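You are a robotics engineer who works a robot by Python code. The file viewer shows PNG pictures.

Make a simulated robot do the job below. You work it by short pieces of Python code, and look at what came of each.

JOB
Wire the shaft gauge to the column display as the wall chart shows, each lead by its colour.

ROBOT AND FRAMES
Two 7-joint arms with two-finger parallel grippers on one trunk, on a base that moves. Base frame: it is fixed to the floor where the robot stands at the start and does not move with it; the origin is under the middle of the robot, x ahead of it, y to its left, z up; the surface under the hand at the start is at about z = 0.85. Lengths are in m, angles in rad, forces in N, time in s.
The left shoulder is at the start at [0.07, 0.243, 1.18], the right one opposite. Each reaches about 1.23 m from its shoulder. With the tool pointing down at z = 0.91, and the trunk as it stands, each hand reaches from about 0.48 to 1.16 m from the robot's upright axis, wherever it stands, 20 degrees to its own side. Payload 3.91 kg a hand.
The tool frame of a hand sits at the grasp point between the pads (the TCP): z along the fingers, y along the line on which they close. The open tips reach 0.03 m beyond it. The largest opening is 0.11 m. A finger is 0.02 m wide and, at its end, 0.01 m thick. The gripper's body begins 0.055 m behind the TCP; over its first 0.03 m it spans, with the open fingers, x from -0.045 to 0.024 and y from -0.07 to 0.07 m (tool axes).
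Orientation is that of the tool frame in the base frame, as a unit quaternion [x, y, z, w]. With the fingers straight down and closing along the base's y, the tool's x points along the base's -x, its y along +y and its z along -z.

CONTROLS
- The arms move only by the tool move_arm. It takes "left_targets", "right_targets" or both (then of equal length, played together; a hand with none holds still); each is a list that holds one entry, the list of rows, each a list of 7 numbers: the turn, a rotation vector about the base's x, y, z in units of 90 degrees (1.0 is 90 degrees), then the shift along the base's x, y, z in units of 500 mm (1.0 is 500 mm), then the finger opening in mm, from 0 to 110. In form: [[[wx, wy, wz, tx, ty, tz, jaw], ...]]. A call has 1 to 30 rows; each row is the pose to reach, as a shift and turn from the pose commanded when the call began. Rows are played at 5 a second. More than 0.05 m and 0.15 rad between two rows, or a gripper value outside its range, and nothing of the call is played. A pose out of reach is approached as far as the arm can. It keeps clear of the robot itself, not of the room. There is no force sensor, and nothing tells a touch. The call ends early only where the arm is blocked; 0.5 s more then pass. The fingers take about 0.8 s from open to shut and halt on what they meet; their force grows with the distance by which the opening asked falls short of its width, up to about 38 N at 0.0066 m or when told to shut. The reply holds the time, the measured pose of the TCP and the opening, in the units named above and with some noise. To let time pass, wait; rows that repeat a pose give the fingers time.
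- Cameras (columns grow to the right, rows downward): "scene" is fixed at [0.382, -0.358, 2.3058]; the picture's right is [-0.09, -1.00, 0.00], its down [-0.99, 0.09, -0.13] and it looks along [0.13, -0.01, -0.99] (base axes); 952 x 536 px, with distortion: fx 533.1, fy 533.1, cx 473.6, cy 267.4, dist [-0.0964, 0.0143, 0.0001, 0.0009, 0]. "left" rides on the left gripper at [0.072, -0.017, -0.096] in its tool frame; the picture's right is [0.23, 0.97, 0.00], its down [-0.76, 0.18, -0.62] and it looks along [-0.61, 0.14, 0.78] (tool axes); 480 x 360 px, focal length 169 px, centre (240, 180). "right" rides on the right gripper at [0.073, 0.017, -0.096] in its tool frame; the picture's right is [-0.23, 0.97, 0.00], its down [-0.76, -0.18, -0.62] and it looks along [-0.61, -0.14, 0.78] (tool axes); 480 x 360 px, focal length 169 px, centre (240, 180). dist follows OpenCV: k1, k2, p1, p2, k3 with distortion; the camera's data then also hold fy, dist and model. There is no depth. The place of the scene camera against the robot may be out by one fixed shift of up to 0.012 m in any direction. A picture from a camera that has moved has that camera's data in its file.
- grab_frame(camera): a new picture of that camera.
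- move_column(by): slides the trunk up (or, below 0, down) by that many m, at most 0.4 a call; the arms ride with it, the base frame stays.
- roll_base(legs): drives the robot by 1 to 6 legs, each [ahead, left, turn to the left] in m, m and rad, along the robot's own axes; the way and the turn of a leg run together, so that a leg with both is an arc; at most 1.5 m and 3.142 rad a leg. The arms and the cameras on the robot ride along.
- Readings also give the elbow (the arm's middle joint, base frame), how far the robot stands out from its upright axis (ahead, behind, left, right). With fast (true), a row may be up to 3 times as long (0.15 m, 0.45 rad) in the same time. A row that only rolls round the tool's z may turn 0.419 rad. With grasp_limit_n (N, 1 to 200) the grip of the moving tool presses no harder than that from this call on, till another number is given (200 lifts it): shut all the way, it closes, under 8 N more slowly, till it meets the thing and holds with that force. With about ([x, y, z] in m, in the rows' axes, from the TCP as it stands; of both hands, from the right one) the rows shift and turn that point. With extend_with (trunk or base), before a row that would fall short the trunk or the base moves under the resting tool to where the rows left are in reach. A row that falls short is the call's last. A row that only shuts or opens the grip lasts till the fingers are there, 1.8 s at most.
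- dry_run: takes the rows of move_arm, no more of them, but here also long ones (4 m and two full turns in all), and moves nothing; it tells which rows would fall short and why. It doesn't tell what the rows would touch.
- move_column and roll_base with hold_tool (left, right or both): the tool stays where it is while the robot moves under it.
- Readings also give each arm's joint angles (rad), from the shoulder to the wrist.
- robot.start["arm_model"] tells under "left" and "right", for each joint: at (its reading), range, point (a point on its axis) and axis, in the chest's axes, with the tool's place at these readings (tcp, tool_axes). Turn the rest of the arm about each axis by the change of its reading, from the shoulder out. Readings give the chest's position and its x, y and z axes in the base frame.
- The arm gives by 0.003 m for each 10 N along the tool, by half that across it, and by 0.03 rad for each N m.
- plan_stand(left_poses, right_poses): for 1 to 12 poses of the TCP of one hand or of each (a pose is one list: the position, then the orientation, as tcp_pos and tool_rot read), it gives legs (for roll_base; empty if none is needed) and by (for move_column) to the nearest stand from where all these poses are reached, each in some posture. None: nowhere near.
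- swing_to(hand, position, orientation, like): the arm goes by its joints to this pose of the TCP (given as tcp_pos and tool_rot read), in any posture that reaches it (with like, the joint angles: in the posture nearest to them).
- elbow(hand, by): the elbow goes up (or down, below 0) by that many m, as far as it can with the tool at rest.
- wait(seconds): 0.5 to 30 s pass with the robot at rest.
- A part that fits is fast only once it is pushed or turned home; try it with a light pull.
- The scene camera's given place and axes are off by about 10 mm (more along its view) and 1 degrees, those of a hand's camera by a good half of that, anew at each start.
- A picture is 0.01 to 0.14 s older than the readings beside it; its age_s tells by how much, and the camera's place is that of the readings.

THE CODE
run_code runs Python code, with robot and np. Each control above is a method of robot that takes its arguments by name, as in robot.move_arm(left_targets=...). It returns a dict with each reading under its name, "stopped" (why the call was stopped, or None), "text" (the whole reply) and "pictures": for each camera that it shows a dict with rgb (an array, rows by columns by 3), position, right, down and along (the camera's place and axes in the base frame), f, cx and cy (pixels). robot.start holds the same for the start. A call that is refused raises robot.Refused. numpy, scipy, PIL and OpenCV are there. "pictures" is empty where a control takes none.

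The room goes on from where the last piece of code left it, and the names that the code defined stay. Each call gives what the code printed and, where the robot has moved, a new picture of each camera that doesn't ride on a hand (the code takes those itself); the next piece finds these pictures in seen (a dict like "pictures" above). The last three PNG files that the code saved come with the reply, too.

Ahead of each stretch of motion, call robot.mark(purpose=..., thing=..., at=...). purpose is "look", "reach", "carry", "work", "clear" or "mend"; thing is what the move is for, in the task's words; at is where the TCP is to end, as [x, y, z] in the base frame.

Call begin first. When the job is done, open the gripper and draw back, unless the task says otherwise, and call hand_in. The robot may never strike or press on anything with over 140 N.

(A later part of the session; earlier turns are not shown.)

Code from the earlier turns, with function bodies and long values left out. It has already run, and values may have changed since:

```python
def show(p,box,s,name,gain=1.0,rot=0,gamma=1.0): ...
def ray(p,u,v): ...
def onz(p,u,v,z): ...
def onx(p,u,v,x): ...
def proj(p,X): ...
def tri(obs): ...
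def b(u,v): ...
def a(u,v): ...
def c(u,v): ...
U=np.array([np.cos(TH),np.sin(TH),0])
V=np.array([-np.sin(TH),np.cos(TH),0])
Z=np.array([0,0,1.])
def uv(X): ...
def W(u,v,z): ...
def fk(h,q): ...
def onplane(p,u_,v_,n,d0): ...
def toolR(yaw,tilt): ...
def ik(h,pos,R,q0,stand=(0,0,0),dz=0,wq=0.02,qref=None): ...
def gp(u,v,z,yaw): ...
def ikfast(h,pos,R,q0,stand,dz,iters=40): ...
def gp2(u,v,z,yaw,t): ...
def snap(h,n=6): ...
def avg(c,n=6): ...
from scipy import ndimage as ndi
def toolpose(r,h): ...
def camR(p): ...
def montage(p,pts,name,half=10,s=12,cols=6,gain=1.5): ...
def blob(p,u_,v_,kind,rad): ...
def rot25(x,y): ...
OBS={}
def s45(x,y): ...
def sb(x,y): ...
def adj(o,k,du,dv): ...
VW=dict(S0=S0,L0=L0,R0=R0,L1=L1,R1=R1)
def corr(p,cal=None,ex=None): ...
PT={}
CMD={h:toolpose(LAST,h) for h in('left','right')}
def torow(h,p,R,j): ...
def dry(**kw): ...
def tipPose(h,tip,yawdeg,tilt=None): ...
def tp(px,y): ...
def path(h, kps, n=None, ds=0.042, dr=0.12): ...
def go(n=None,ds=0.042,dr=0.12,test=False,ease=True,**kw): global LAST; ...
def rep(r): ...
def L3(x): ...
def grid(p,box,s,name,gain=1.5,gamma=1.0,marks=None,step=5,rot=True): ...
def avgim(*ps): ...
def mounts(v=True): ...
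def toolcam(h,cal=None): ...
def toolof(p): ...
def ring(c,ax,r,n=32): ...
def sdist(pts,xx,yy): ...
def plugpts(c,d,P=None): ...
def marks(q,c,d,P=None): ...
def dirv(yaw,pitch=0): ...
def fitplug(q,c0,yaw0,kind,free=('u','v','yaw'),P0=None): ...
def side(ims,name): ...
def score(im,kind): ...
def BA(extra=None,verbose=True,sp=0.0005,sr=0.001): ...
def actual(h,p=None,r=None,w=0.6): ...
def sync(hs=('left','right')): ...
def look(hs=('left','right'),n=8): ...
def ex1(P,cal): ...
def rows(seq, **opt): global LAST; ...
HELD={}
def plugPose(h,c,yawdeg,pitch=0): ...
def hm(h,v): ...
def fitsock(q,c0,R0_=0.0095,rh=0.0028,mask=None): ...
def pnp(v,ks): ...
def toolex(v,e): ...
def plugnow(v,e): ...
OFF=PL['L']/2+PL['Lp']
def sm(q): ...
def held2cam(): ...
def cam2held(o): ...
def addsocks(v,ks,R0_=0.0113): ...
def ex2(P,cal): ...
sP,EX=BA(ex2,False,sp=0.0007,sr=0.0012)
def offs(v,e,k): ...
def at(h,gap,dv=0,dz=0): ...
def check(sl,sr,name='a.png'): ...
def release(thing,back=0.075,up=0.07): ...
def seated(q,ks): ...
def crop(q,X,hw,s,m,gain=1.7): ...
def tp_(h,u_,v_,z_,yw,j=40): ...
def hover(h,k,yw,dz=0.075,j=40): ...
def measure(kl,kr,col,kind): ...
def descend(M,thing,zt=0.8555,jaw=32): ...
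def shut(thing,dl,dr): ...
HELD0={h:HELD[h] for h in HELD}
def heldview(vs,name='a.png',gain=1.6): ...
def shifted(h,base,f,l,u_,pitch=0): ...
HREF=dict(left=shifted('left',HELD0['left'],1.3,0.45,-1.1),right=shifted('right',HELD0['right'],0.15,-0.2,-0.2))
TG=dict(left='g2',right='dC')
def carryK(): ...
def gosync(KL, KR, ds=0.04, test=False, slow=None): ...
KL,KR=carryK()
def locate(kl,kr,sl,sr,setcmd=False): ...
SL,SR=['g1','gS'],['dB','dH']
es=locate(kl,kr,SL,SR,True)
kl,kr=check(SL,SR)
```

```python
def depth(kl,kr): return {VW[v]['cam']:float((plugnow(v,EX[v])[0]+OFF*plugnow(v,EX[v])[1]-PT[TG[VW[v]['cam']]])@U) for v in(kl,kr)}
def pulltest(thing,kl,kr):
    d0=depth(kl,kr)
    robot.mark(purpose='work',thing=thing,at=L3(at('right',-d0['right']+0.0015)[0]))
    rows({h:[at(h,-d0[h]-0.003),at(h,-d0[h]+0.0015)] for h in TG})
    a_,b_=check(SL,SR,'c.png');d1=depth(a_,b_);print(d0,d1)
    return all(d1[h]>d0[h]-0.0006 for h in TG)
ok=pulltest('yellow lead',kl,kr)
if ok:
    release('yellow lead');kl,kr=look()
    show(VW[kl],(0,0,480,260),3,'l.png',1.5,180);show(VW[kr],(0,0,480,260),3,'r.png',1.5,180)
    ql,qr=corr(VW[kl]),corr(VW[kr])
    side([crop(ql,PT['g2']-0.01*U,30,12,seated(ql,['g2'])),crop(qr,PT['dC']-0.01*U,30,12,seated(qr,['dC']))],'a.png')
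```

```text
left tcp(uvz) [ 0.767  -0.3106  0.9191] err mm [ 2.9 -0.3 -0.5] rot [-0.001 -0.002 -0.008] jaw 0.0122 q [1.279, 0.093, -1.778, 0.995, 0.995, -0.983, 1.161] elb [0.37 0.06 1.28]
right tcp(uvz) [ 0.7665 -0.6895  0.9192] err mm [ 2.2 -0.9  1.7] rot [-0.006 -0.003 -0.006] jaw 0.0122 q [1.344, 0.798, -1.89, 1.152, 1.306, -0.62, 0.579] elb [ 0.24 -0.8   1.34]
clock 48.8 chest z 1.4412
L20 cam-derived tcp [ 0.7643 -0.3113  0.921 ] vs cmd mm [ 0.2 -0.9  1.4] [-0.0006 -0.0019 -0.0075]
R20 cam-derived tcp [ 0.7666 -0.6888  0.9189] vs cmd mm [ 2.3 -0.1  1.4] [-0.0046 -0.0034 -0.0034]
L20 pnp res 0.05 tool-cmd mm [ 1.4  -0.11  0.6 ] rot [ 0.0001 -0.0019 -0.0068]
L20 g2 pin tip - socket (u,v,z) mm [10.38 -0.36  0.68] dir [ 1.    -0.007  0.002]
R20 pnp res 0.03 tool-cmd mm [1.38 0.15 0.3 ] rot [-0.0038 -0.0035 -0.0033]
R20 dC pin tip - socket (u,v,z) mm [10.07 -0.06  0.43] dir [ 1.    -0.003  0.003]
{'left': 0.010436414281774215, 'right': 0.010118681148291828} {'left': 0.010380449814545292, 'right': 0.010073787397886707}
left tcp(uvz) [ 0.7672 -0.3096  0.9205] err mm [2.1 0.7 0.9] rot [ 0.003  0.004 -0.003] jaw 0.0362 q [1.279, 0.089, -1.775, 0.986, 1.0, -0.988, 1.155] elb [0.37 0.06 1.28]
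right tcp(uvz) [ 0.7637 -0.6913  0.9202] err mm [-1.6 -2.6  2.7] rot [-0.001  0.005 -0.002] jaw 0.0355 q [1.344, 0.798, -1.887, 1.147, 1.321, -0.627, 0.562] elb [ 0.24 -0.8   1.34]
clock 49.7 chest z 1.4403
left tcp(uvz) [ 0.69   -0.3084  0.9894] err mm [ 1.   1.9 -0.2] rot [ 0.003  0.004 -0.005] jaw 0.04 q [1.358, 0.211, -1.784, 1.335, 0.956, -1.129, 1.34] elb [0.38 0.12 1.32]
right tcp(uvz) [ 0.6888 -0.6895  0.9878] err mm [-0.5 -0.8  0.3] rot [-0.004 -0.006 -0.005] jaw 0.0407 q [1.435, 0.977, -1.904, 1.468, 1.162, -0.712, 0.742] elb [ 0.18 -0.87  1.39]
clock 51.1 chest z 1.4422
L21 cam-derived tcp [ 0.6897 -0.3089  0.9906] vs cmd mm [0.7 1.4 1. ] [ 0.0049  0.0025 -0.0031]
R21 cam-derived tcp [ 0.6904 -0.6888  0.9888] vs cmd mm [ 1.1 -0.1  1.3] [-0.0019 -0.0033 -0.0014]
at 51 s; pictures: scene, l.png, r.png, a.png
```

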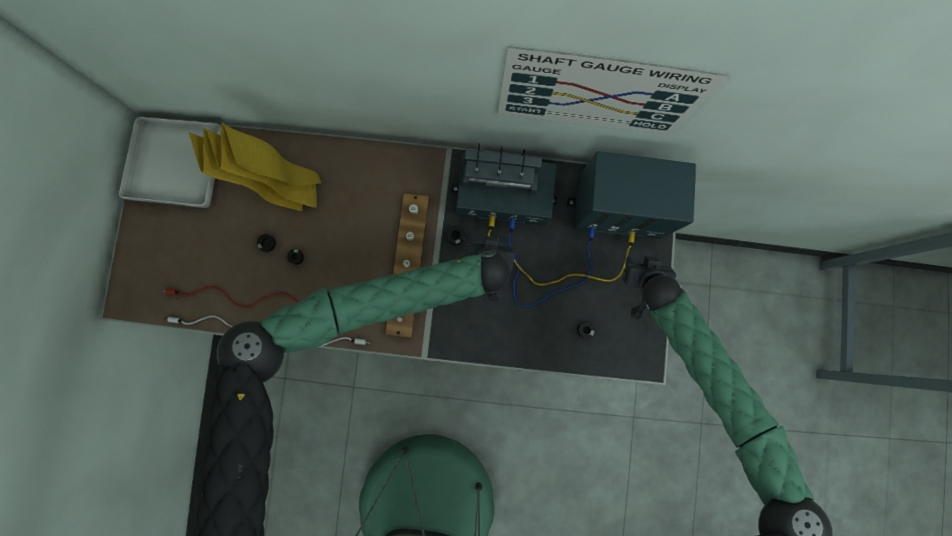

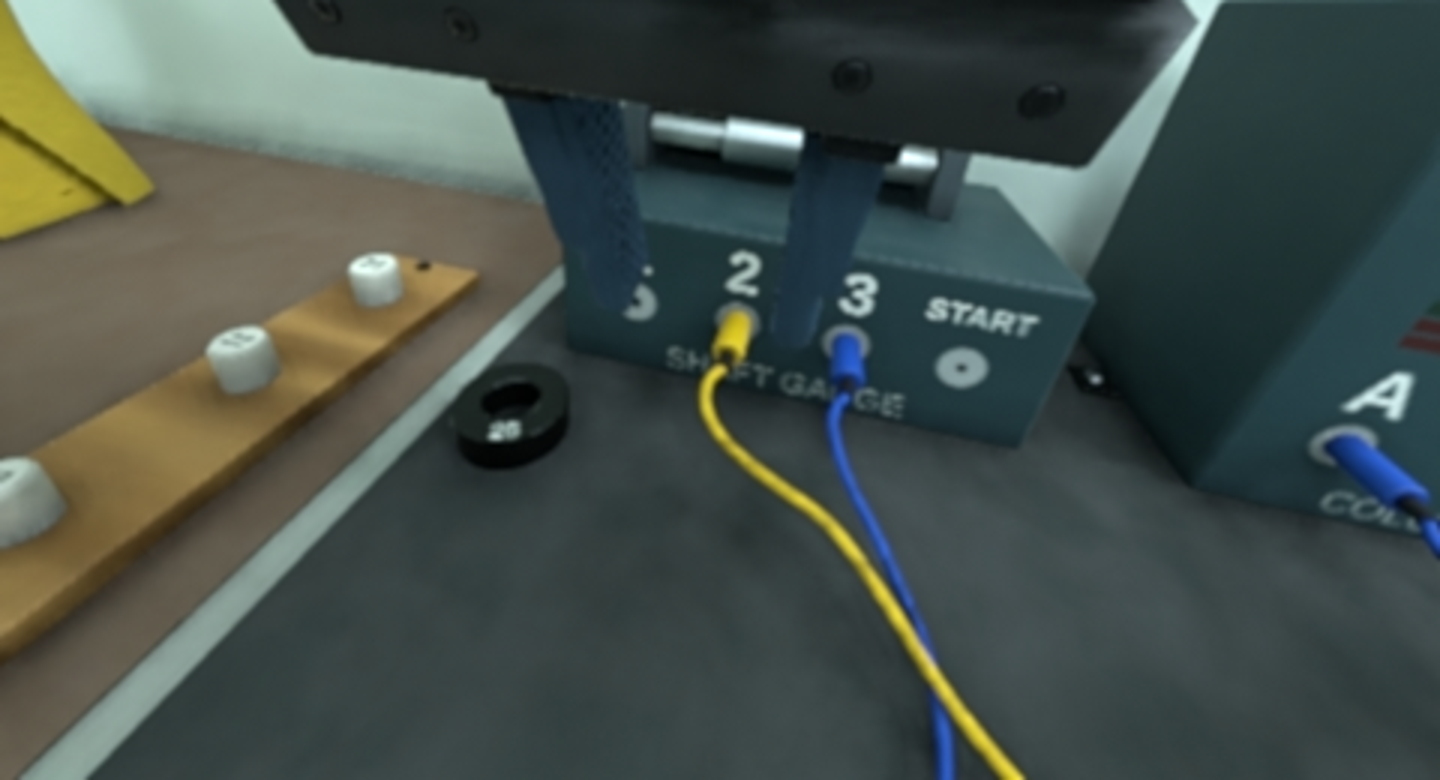

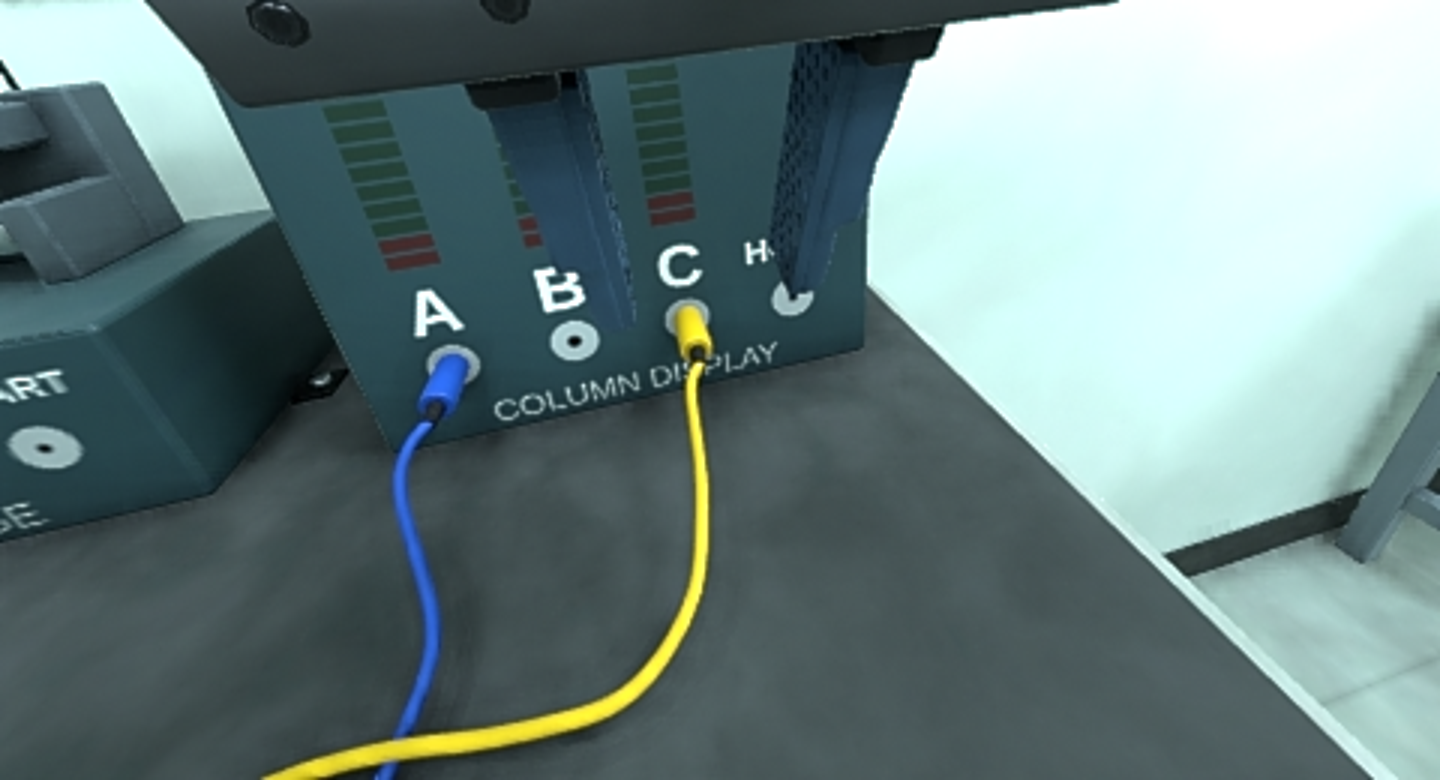

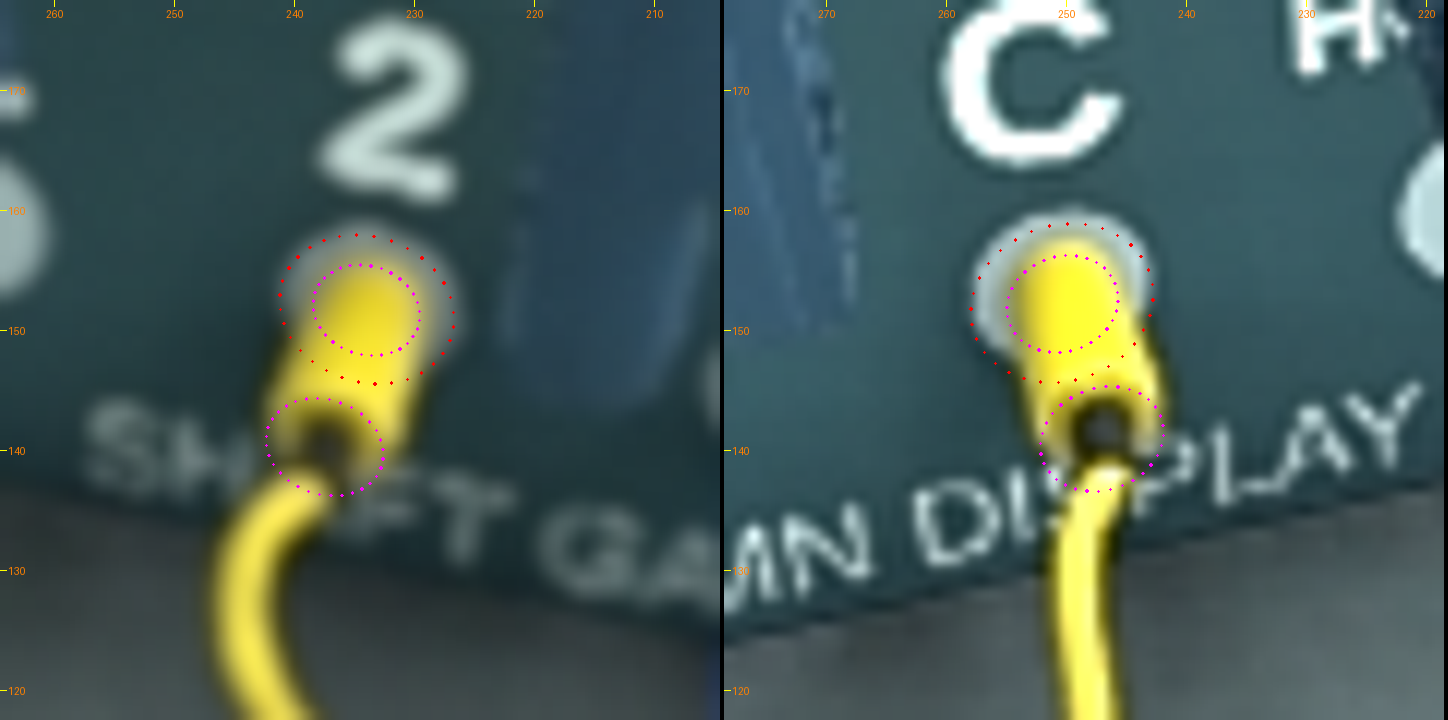

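```python
sync()
KL=[tp_('left',.61,-.13,1.02,15),tp_('left',.505,.35,1.01,72),hover('left','rL',90)]
KR=[tp_('right',.61,-.53,1.02,-15),tp_('right',.52,-.13,1.0,-72),hover('right','rR',-90)]
o=gosync(KL,KR,ds=0.046,test=True,slow=[1,1,1.1])
res=robot.dry_run(left_targets=[[torow('left',*k) for k in KL+[hover('left','rL',90,0)]]],right_targets=[[torow('right',*k) for k in KR+[hover('right','rR',-90,0)]]])['text'];print(res)
if res.startswith('every row'):
    robot.mark(purpose='reach',thing='red lead',at=L3(KR[-1][0]))
    r=gosync(KL,KR,ds=0.046,slow=[1,1,1.1])
    kl,kr=look();M=measure(kl,kr,'r','r');HV=(kl,kr)
    show(VW[kl],(0,0,480,260),2.5,'l.png',1.3,180);show(VW[kr],(0,0,480,260),2.5,'r.png',1.3,180)
```

```text
21 every row is in reach
plug distance [0.38 0.39 0.39 0.4  0.4  0.41 0.41 0.42 0.43 0.44 0.44 0.45 0.46 0.47
 0.48 0.48 0.49 0.5  0.51 0.51 0.52]
every row is in reach
left tcp(uvz) [0.4909 0.5329 0.959 ] err mm [-2.1 -0.5  0. ] rot [-0.002  0.001  0.003] jaw 0.04 q [1.29, 1.248, -1.789, 1.532, 1.031, -1.262, 2.073] elb [0.05 0.54 1.38]
right tcp(uvz) [0.5121 0.0391 0.9592] err mm [ 0.1 -1.5  0.7] rot [0.006 0.002 0.001] jaw 0.0407 q [1.182, -0.115, -1.649, 1.157, 1.098, -1.852, 2.878] elb [ 0.34 -0.34  1.24]
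clock 56.5 chest z 1.4411
L22 cam-derived tcp [0.4925 0.5343 0.9592] vs cmd mm [-0.6  1.   0.2] [-0.0014  0.001   0.0019]
R22 cam-derived tcp [0.512  0.0393 0.9585] vs cmd mm [-0.  -1.3  0. ] [0.0075 0.0006 0.0017]
rL [0.4936 0.5488 0.8585] d [ 0.6  2.3 -1. ] yaw 91.83928012856883 r,L 0.006894013328106129 0.025541028368038614
rR [0.5116 0.0256 0.8585] d [-0.4 -0.9 -1. ] yaw -88.74132170787249 r,L 0.007113413787600482 0.02580055280601149
at 56 s; pictures: scene, a.png, l.png, r.png
```

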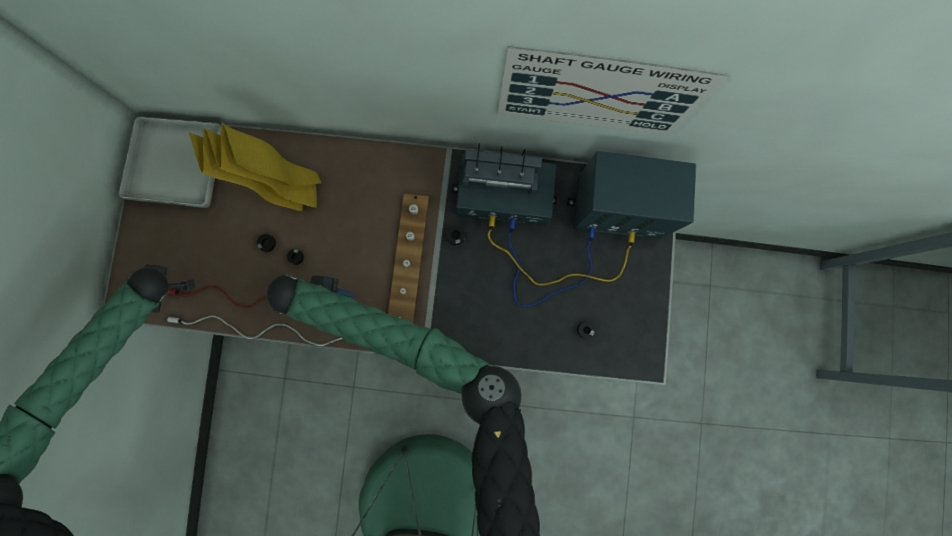

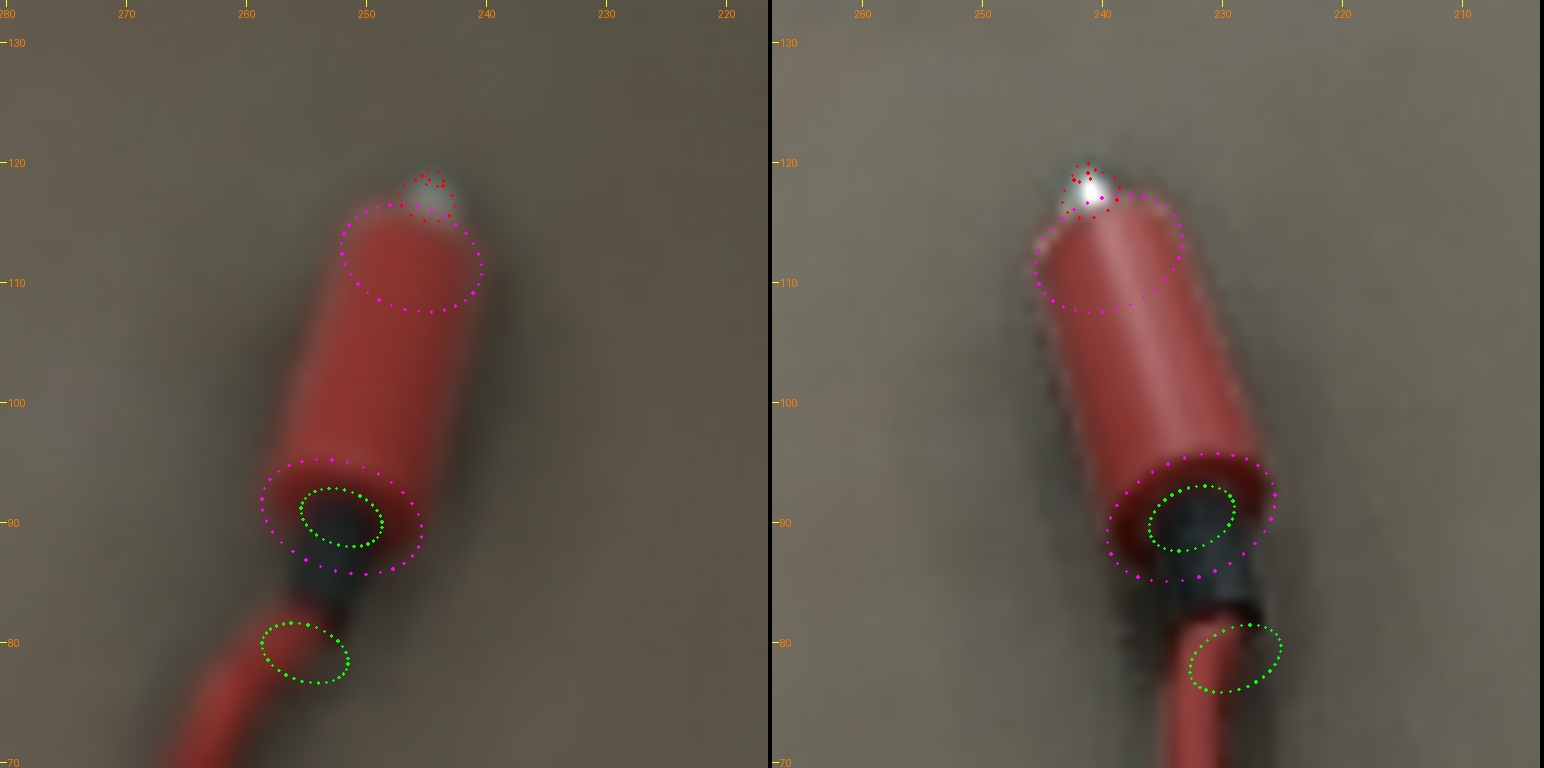

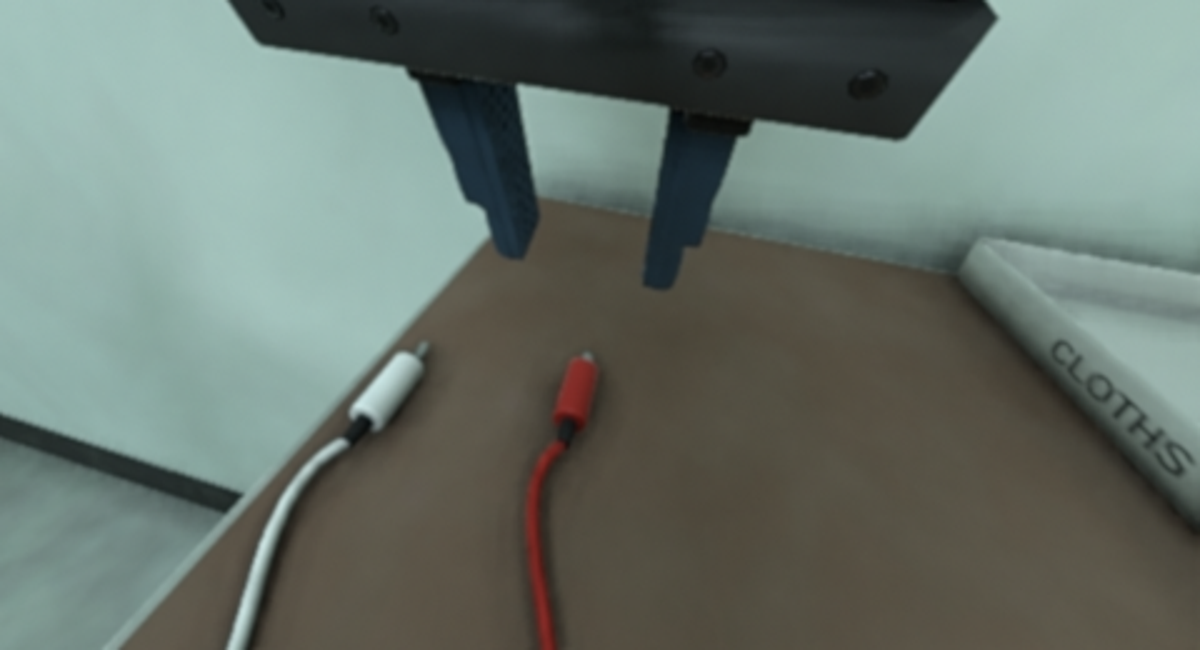

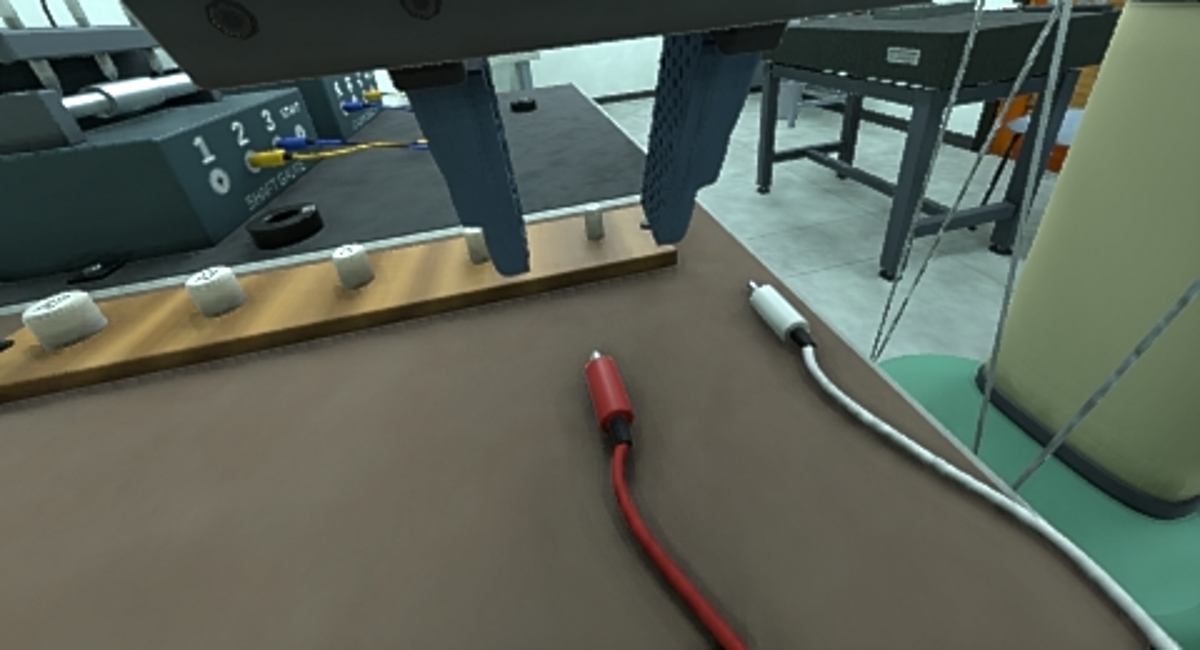

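```python
def descend(M,thing,zt=dict(left=0.8538,right=0.8550),jaw=32,fwd=0.0015):
    sync();K={}
    for h,yw in(('left',90),('right',-90)):
        c_,y_=M[h];tip=c_+fwd*dirv(y_);tip[2]=zt[h];K[h]=[tipPose(h,tip,(yw+np.degrees(y_))/2)+(jaw,)]
    robot.mark(purpose='reach',thing=thing,at=L3(K['right'][0][0]))
    go(ds=0.024,**K)
    kl,kr=look();ims=[]
    for h,v in(('left',kl),('right',kr)):
        q=corr(VW[v]);c_,y_=M[h];q2=toolcam(h);ims.append(grid(q,(210,130,280,200),11,None,1.4,marks=marks(q,c_,dirv(y_))[:1]+[(marks(q2,*HELD0[h])[0][0],(0,255,255))]))
    side(ims,'a.png');return kl,kr
DV=descend(M,'red lead')
```

```text
left tcp(uvz) [0.4945 0.5376 0.8815] err mm [0.7 0.4 0.7] rot [ 0.005 -0.001 -0.002] jaw 0.032 q [1.204, 1.171, -1.817, 1.417, 1.018, -1.161, 2.115] elb [0.08 0.53 1.34]
right tcp(uvz) [0.5114 0.0373 0.8818] err mm [-0.  -0.9  0.3] rot [ 0.002  0.002 -0.004] jaw 0.032 q [1.115, -0.152, -1.702, 1.04, 1.051, -1.763, 2.838] elb [ 0.32 -0.33  1.2 ]
clock 58.2 chest z 1.4398
L23 cam-derived tcp [0.4945 0.537  0.8805] vs cmd mm [ 0.7 -0.1 -0.2] [ 0.005  -0.0026 -0.0016]
R23 cam-derived tcp [0.5105 0.0375 0.8817] vs cmd mm [-0.9 -0.7  0.2] [ 0.0004  0.002  -0.0047]
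at 58 s; pictures: scene, a.png
```

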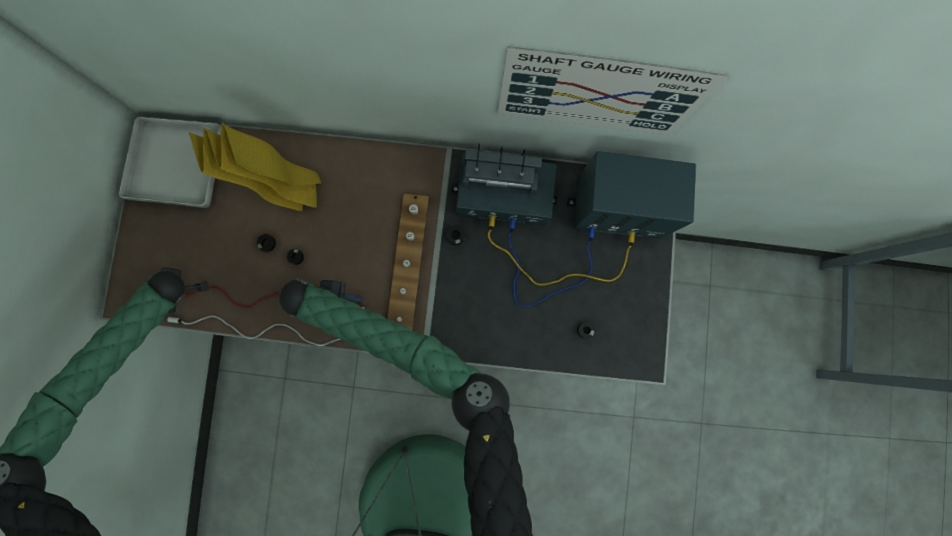

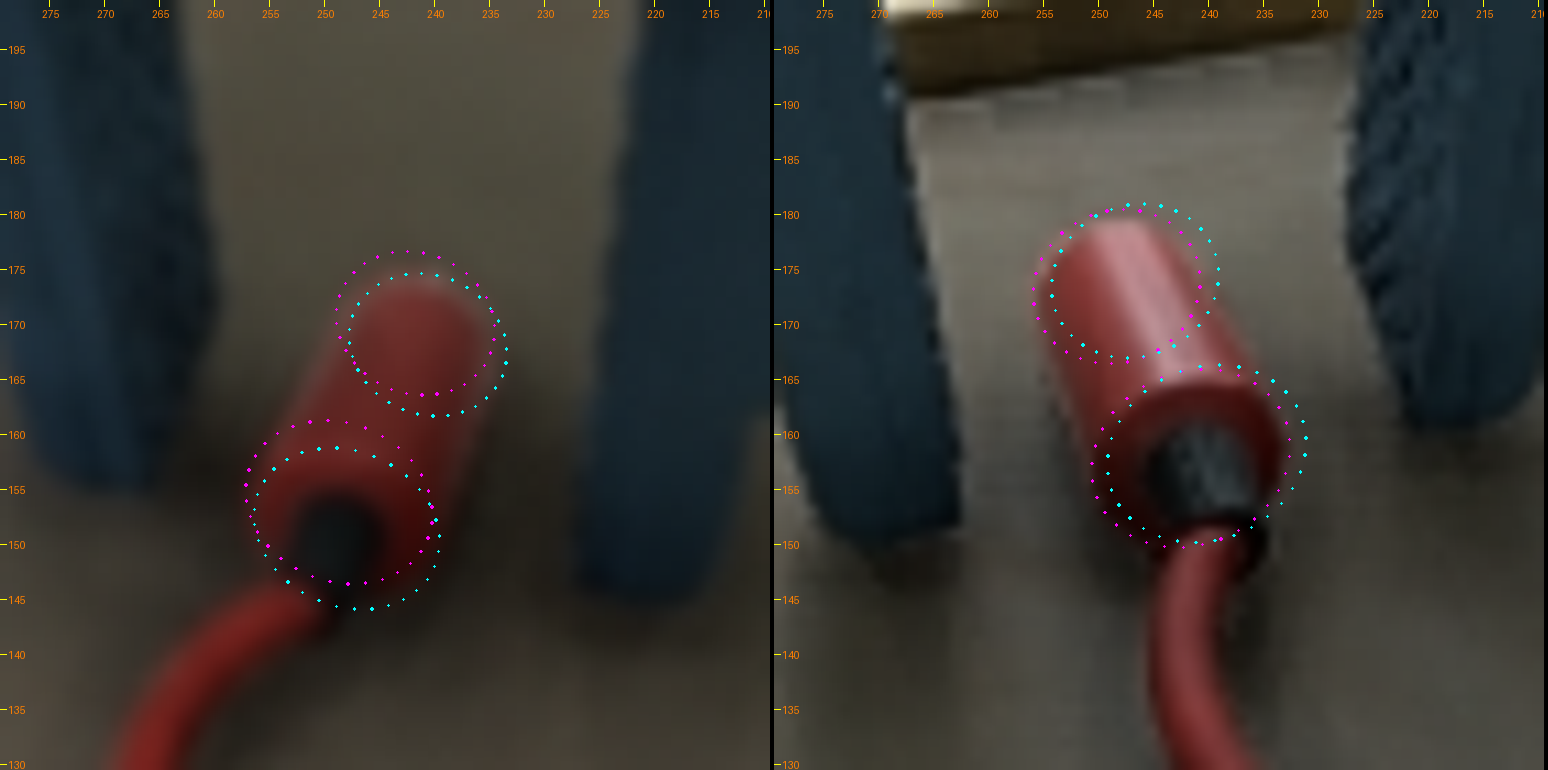

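```python
CV=shut('red lead',(0,0,0),(0.0005,0,-0.0006))
HELD.update(HELD0);heldview(CV)
```

```text
left tcp(uvz) [0.4947 0.5372 0.8815] err mm [0.9 0.1 0.7] rot [ 0.005 -0.001 -0.002] jaw 0.0125 q [1.204, 1.171, -1.817, 1.417, 1.019, -1.161, 2.117] elb [0.08 0.53 1.35]
right tcp(uvz) [0.512  0.0398 0.88  ] err mm [ 0.   1.6 -0.9] rot [-0.003  0.007  0.003] jaw 0.0124 q [1.115, -0.154, -1.703, 1.038, 1.049, -1.763, 2.831] elb [ 0.33 -0.32  1.21]
clock 59.3 chest z 1.4398
L24 cam-derived tcp [0.4947 0.5367 0.8806] vs cmd mm [ 0.9 -0.5 -0.2] [ 0.0044 -0.0026 -0.0004]
R24 cam-derived tcp [0.5106 0.0381 0.8813] vs cmd mm [-1.4 -0.1  0.4] [-0.0036  0.0035  0.0062]
at 59 s; pictures: scene, a.png
```

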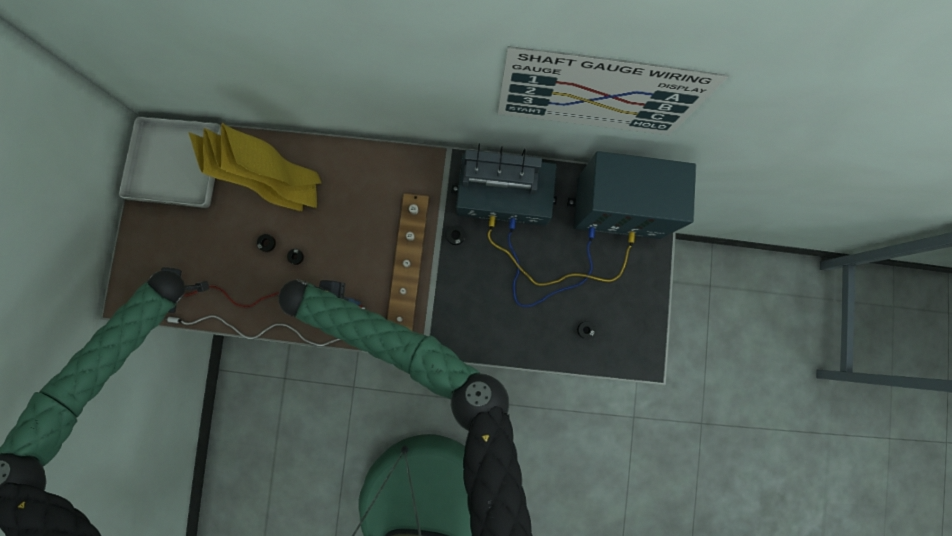

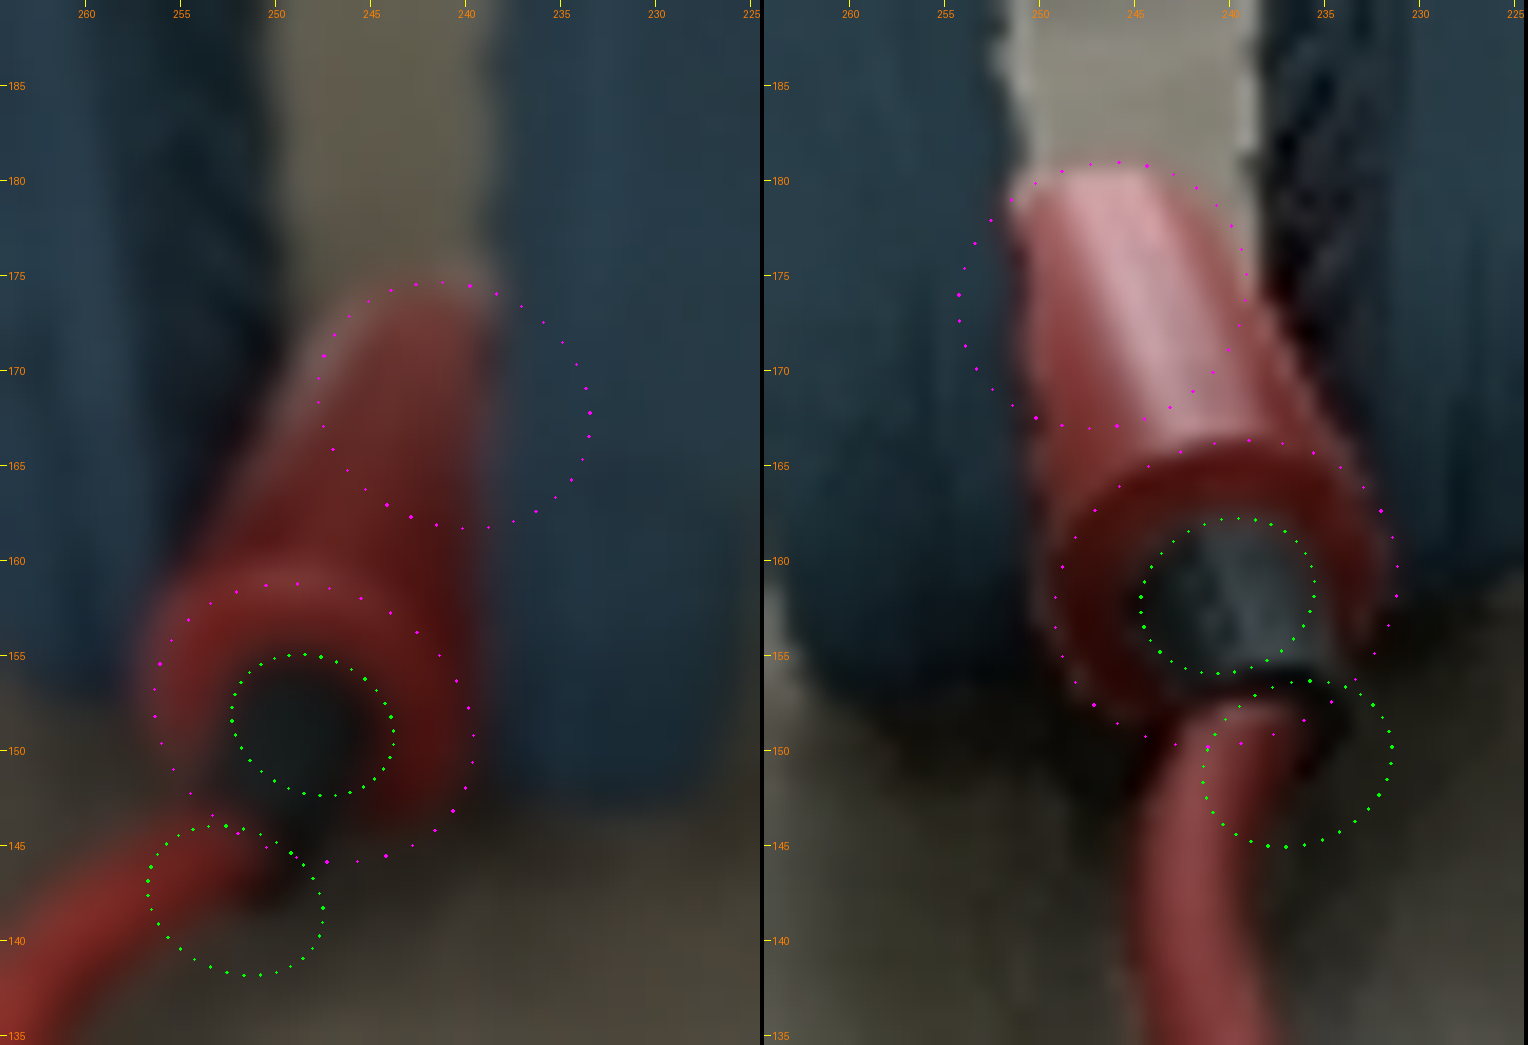

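```python
HELD['left']=shifted('left',HREF['left'],0,0.35,0.2);HELD['right']=shifted('right',HREF['right'],0.2,0.15,0.0)
TG=dict(left='g1',right='dB')
def carryK(gap=0.010):
    sync();c={h:uv(CMD[h][0]+CMD[h][1]@HELD[h][0]) for h in TG};g=uv(PT[TG['left']]);d=uv(PT[TG['right']])
    ul,ur=c['left'][0],c['right'][0];vl,vr=c['left'][1],c['right'][1]
    def P(h,u_,v_,z_,yw): return plugPose(h,W(u_,v_,z_),yw)+(0,)
    def mix(a,b,t): return a+(b-a)*t
    KL=[P('left',ul,vl-.02,.95,88),P('left',(ul+.54)/2,mix(vl,g[1],.22),1.075,73),P('left',.56,mix(vl,g[1],.67),1.095,33),P('left',.615,g[1]+.03,1.055,5),P('left',.70,g[1],.945,0),at('left',gap,0.001,0.001)]
    KR=[P('right',ur,vr-.005,.95,-87),P('right',(ur+.54)/2,mix(vr,d[1],.2),1.075,-73),P('right',.56,mix(vr,d[1],.67),1.095,-33),P('right',.615,d[1]+.015,1.055,-5),P('right',.70,d[1],.945,0),at('right',gap+0.001,0,0.001)]
    return KL,KR
KL,KR=carryK();o=gosync(KL,KR,ds=0.048,test=True,slow=[1.1,1,1,1,1,1.4])
idx=np.unique(np.round(np.linspace(0,len(o['left'])-1,30)).astype(int))
res=robot.dry_run(**{h+'_targets':[[torow(h,*o[h][i]) for i in idx]] for h in o})['text']
if res.startswith('every row'):
    robot.mark(purpose='carry',thing='red lead',at=L3(KR[-1][0]))
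    r=gosync(KL,KR,ds=0.048,slow=[1.1,1,1,1,1,1.4])
    kl,kr=look()
    for v,n in((kl,'l.png'),(kr,'r.png')): grid(corr(VW[v]),(0,60,480,260),3,n,1.5,marks=sm(corr(VW[v])),step=20)
    heldview((kl,kr))
```

```text
30 every row is in reach
plug distance [0.52 0.52 0.51 0.5  0.5  0.49 0.48 0.48 0.47 0.47 0.46 0.46 0.45 0.44
 0.44 0.43 0.43 0.42 0.42 0.41 0.41 0.4  0.39 0.39 0.38 0.38 0.38 0.38
 0.38 0.38]
left tcp(uvz) [ 0.7458 -0.254   0.9196] err mm [ 0.5  0.5 -0.8] rot [-0.004  0.001 -0.001] jaw 0.0125 q [1.283, 0.213, -1.78, 1.147, 0.956, -0.995, 1.206] elb [0.37 0.12 1.28]
right tcp(uvz) [ 0.745  -0.6342  0.9196] err mm [ 0.5 -0.2  0.8] rot [ 0.005 -0.    -0.005] jaw 0.0124 q [1.37, 0.792, -1.93, 1.264, 1.197, -0.641, 0.757] elb [ 0.24 -0.81  1.35]
clock 66.5 chest z 1.4409
L25 cam-derived tcp [ 0.7457 -0.2555  0.9205] vs cmd mm [ 0.3 -1.   0.1] [-0.0041  0.0021 -0.0046]
R25 cam-derived tcp [ 0.7456 -0.6335  0.9202] vs cmd mm [1.1 0.6 1.4] [ 0.0056  0.0005 -0.0044]
at 67 s; pictures: scene, l.png, r.png, a.png
```

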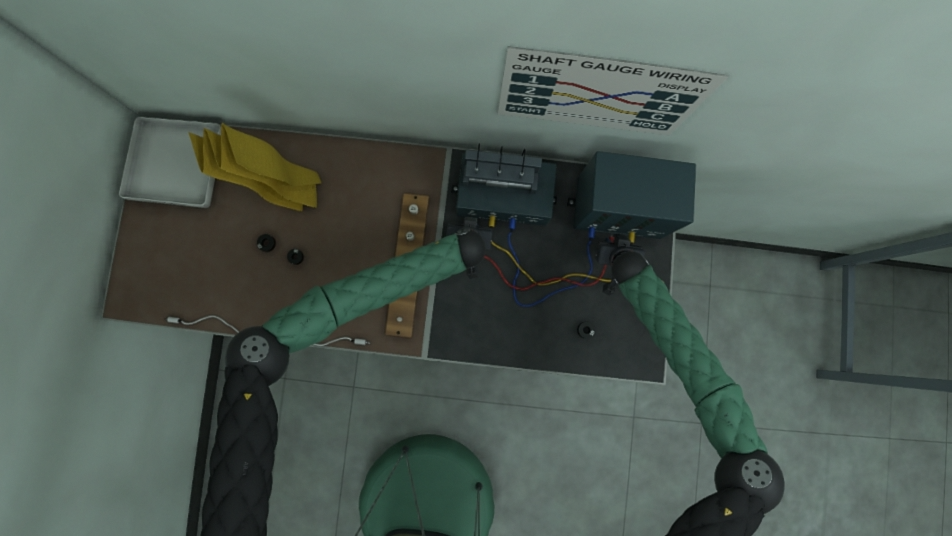

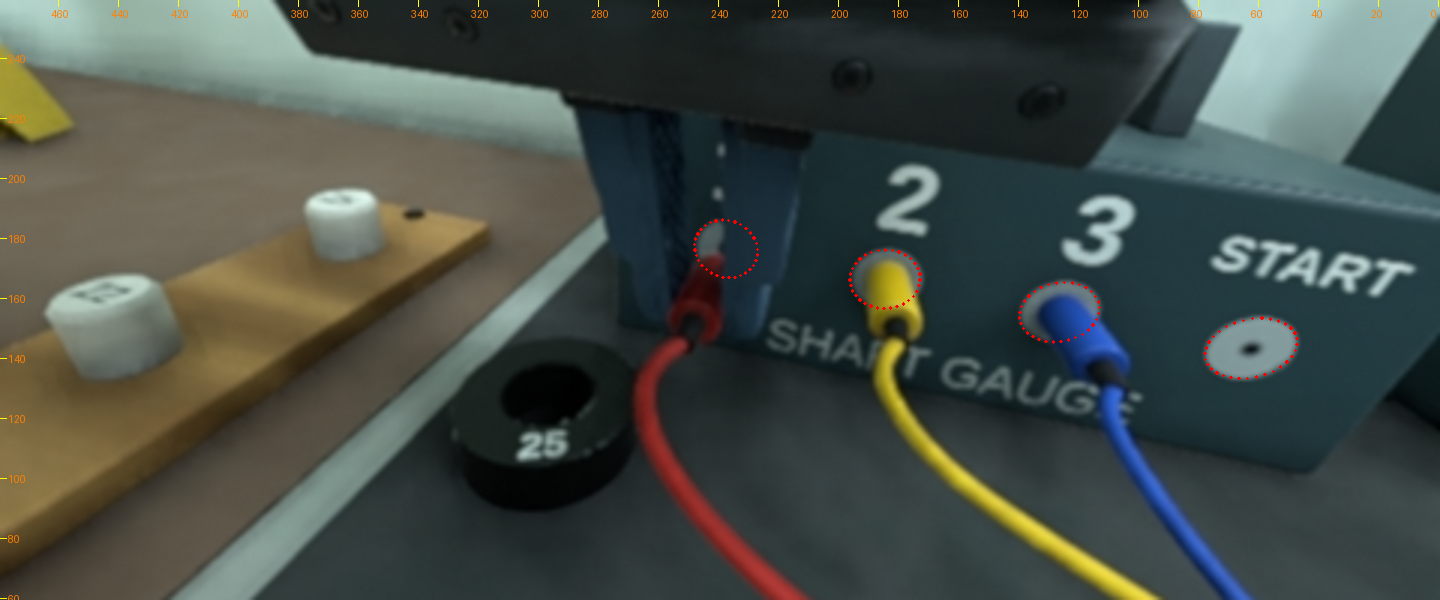

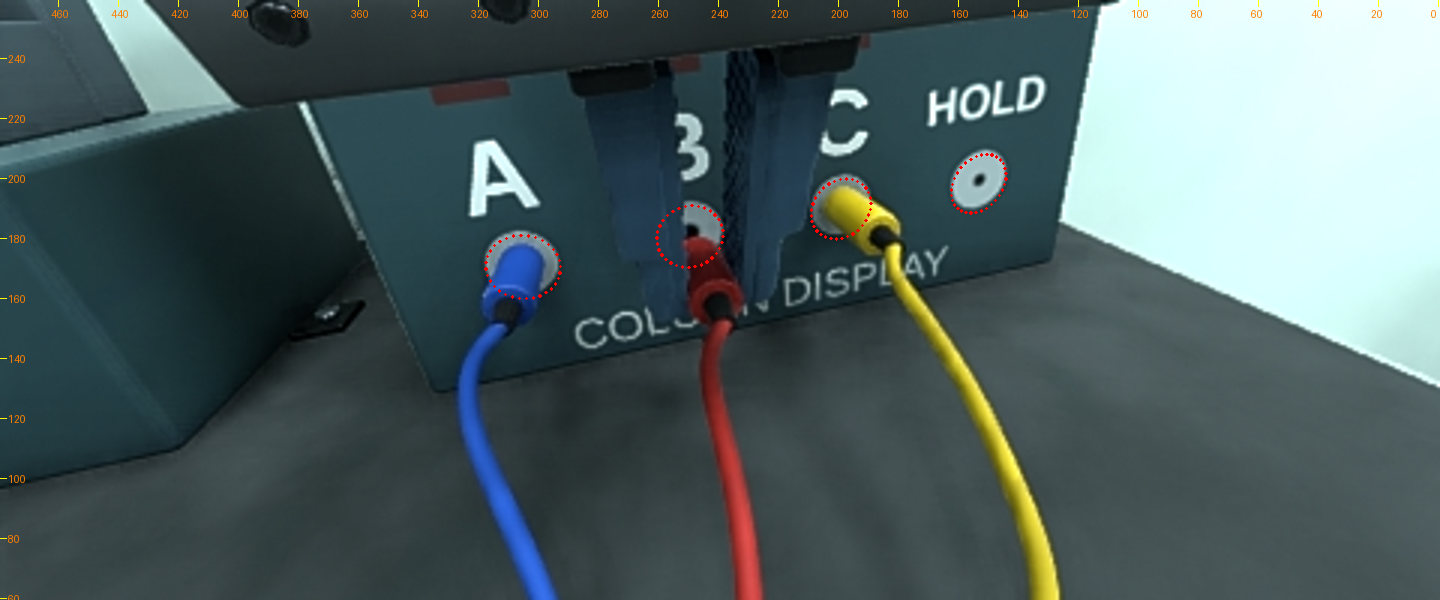

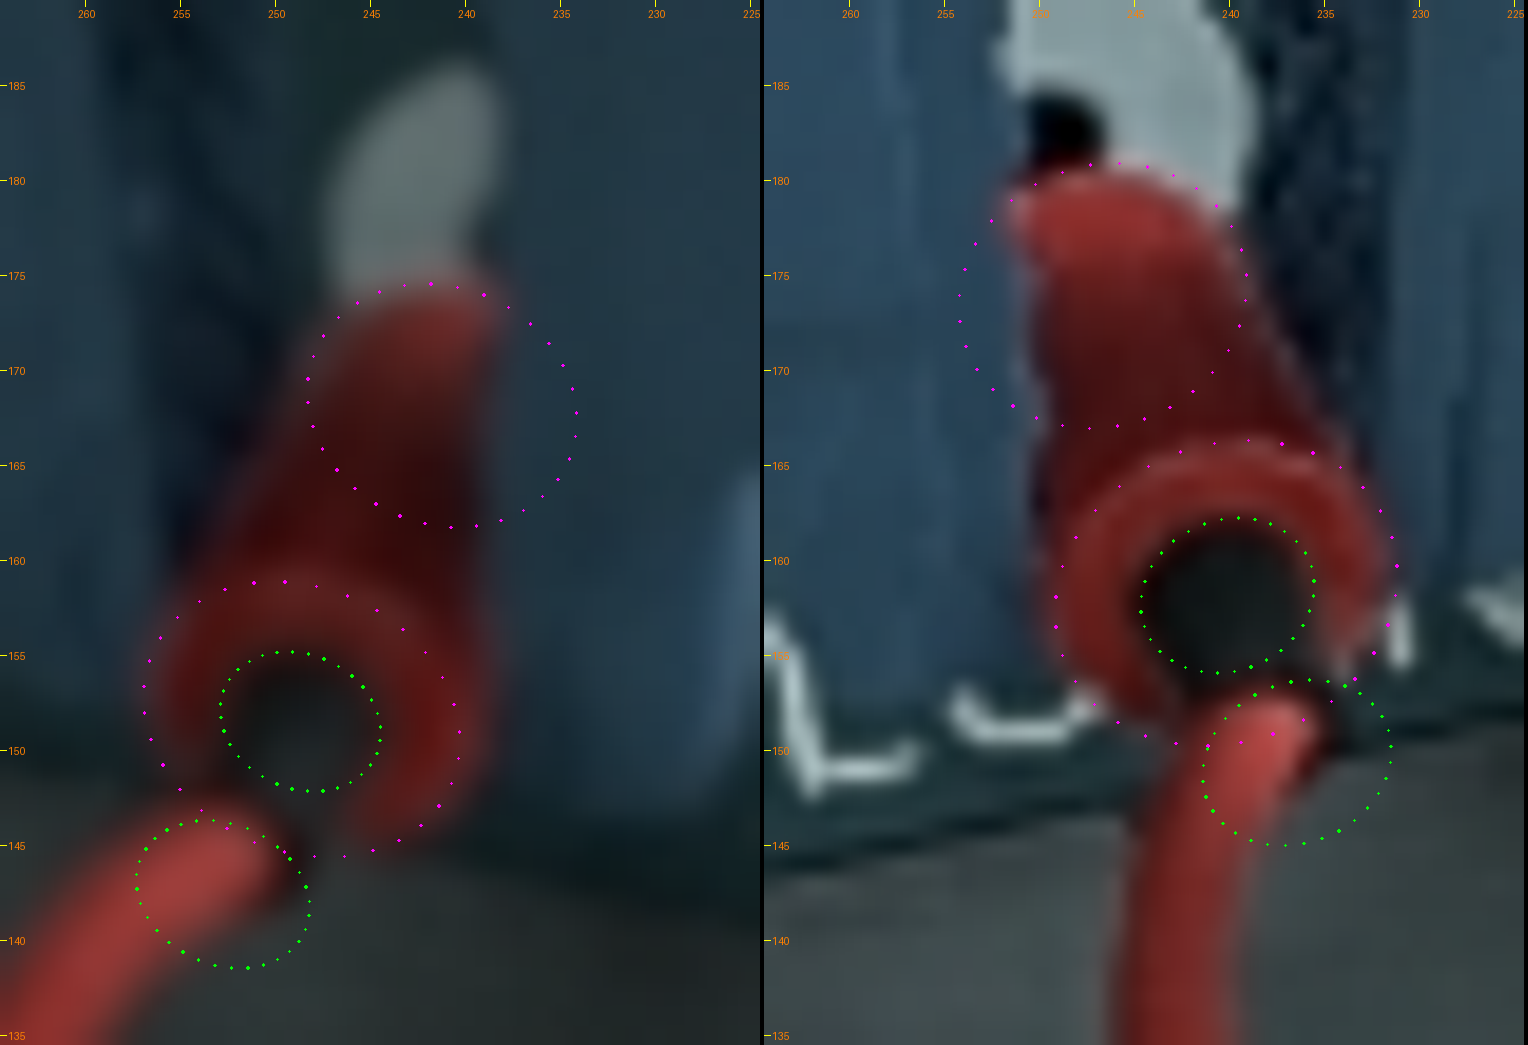

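```python
def fitlabel(q,k,guess=None):
    c0=PT[k]+0.027*Z if guess is None else guess
    hw=0.029 if k in('gS','dH') else 0.014;hh=0.010 if k in('gS','dH') else 0.0135
    F=q['rgb'].min(2)
    for it in range(3):
        dv,dz=np.meshgrid(np.arange(-hw,hw+1e-6,0.0004),np.arange(-hh,hh+1e-6,0.0004))
        X=c0+dv[...,None]*V+dz[...,None]*Z;pp=proj(q,X.reshape(-1,3));I=ndi.map_coordinates(F,[pp[:,1],pp[:,0]],order=1).reshape(dv.shape)
        ok=np.hypot((X-PT[k])@V,(X-PT[k])@Z)>0.0135
        bg=np.percentile(I[ok],35);fg=np.percentile(I[ok],98);w=np.clip((I-bg)/(fg-bg)-0.15,0,0.85)*ok
        c0=c0+V*(w*dv).sum()/w.sum()+Z*(w*dz).sum()/w.sum()
    return c0,I
src=dict(L6=['g1','gS','dA','dB'],R6=['g2','g3','gS','dC','dH'],L7=['g1','gS'],R7=['gS','dC','dH'],L10=['g1','gS'],R10=['dC','dH'],L17=['g3','gS'],R17=['dA','dB'],L19=['g3','gS'],R19=['dA','dB'])
LB={}
for v,ks in src.items():
    q=corr(VW[v],None,EX[v])
    for k in ks:
        c_,I=fitlabel(q,k);LB.setdefault(k,[]).append((v,np.round(uv(c_-PT[k])[1:]*1e3,2)))
for k,x in LB.items(): print(k,[(v,tuple(map(float,d))) for v,d in x])
```

```text
g1 [('L6', (-0.05, 27.79)), ('L7', (-0.02, 28.14)), ('L10', (0.06, 28.14))]
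gS [('L6', (0.19, 29.93)), ('R6', (0.09, 29.67)), ('L7', (-0.96, 29.76)), ('R7', (-5.98, 29.62)), ('L10', (-2.37, 29.89)), ('L17', (0.69, 29.68)), ('L19', (0.6, 29.7))]
dA [('L6', (0.64, 28.34)), ('R17', (0.24, 28.2)), ('R19', (0.23, 28.26))]
dB [('L6', (1.39, 29.35)), ('R17', (0.99, 28.94)), ('R19', (1.24, 29.15))]
g2 [('R6', (-0.05, 28.39))]
g3 [('R6', (-0.69, 29.0)), ('L17', (-1.15, 29.39)), ('L19', (-1.27, 29.28))]
dC [('R6', (1.42, 29.09)), ('R7', (1.38, 28.96)), ('R10', (1.58, 28.98))]
dH [('R6', (0.33, 29.2)), ('R7', (0.54, 28.94)), ('R10', (0.49, 28.95))]
at 67 s; pictures: none, as the robot has not moved
```

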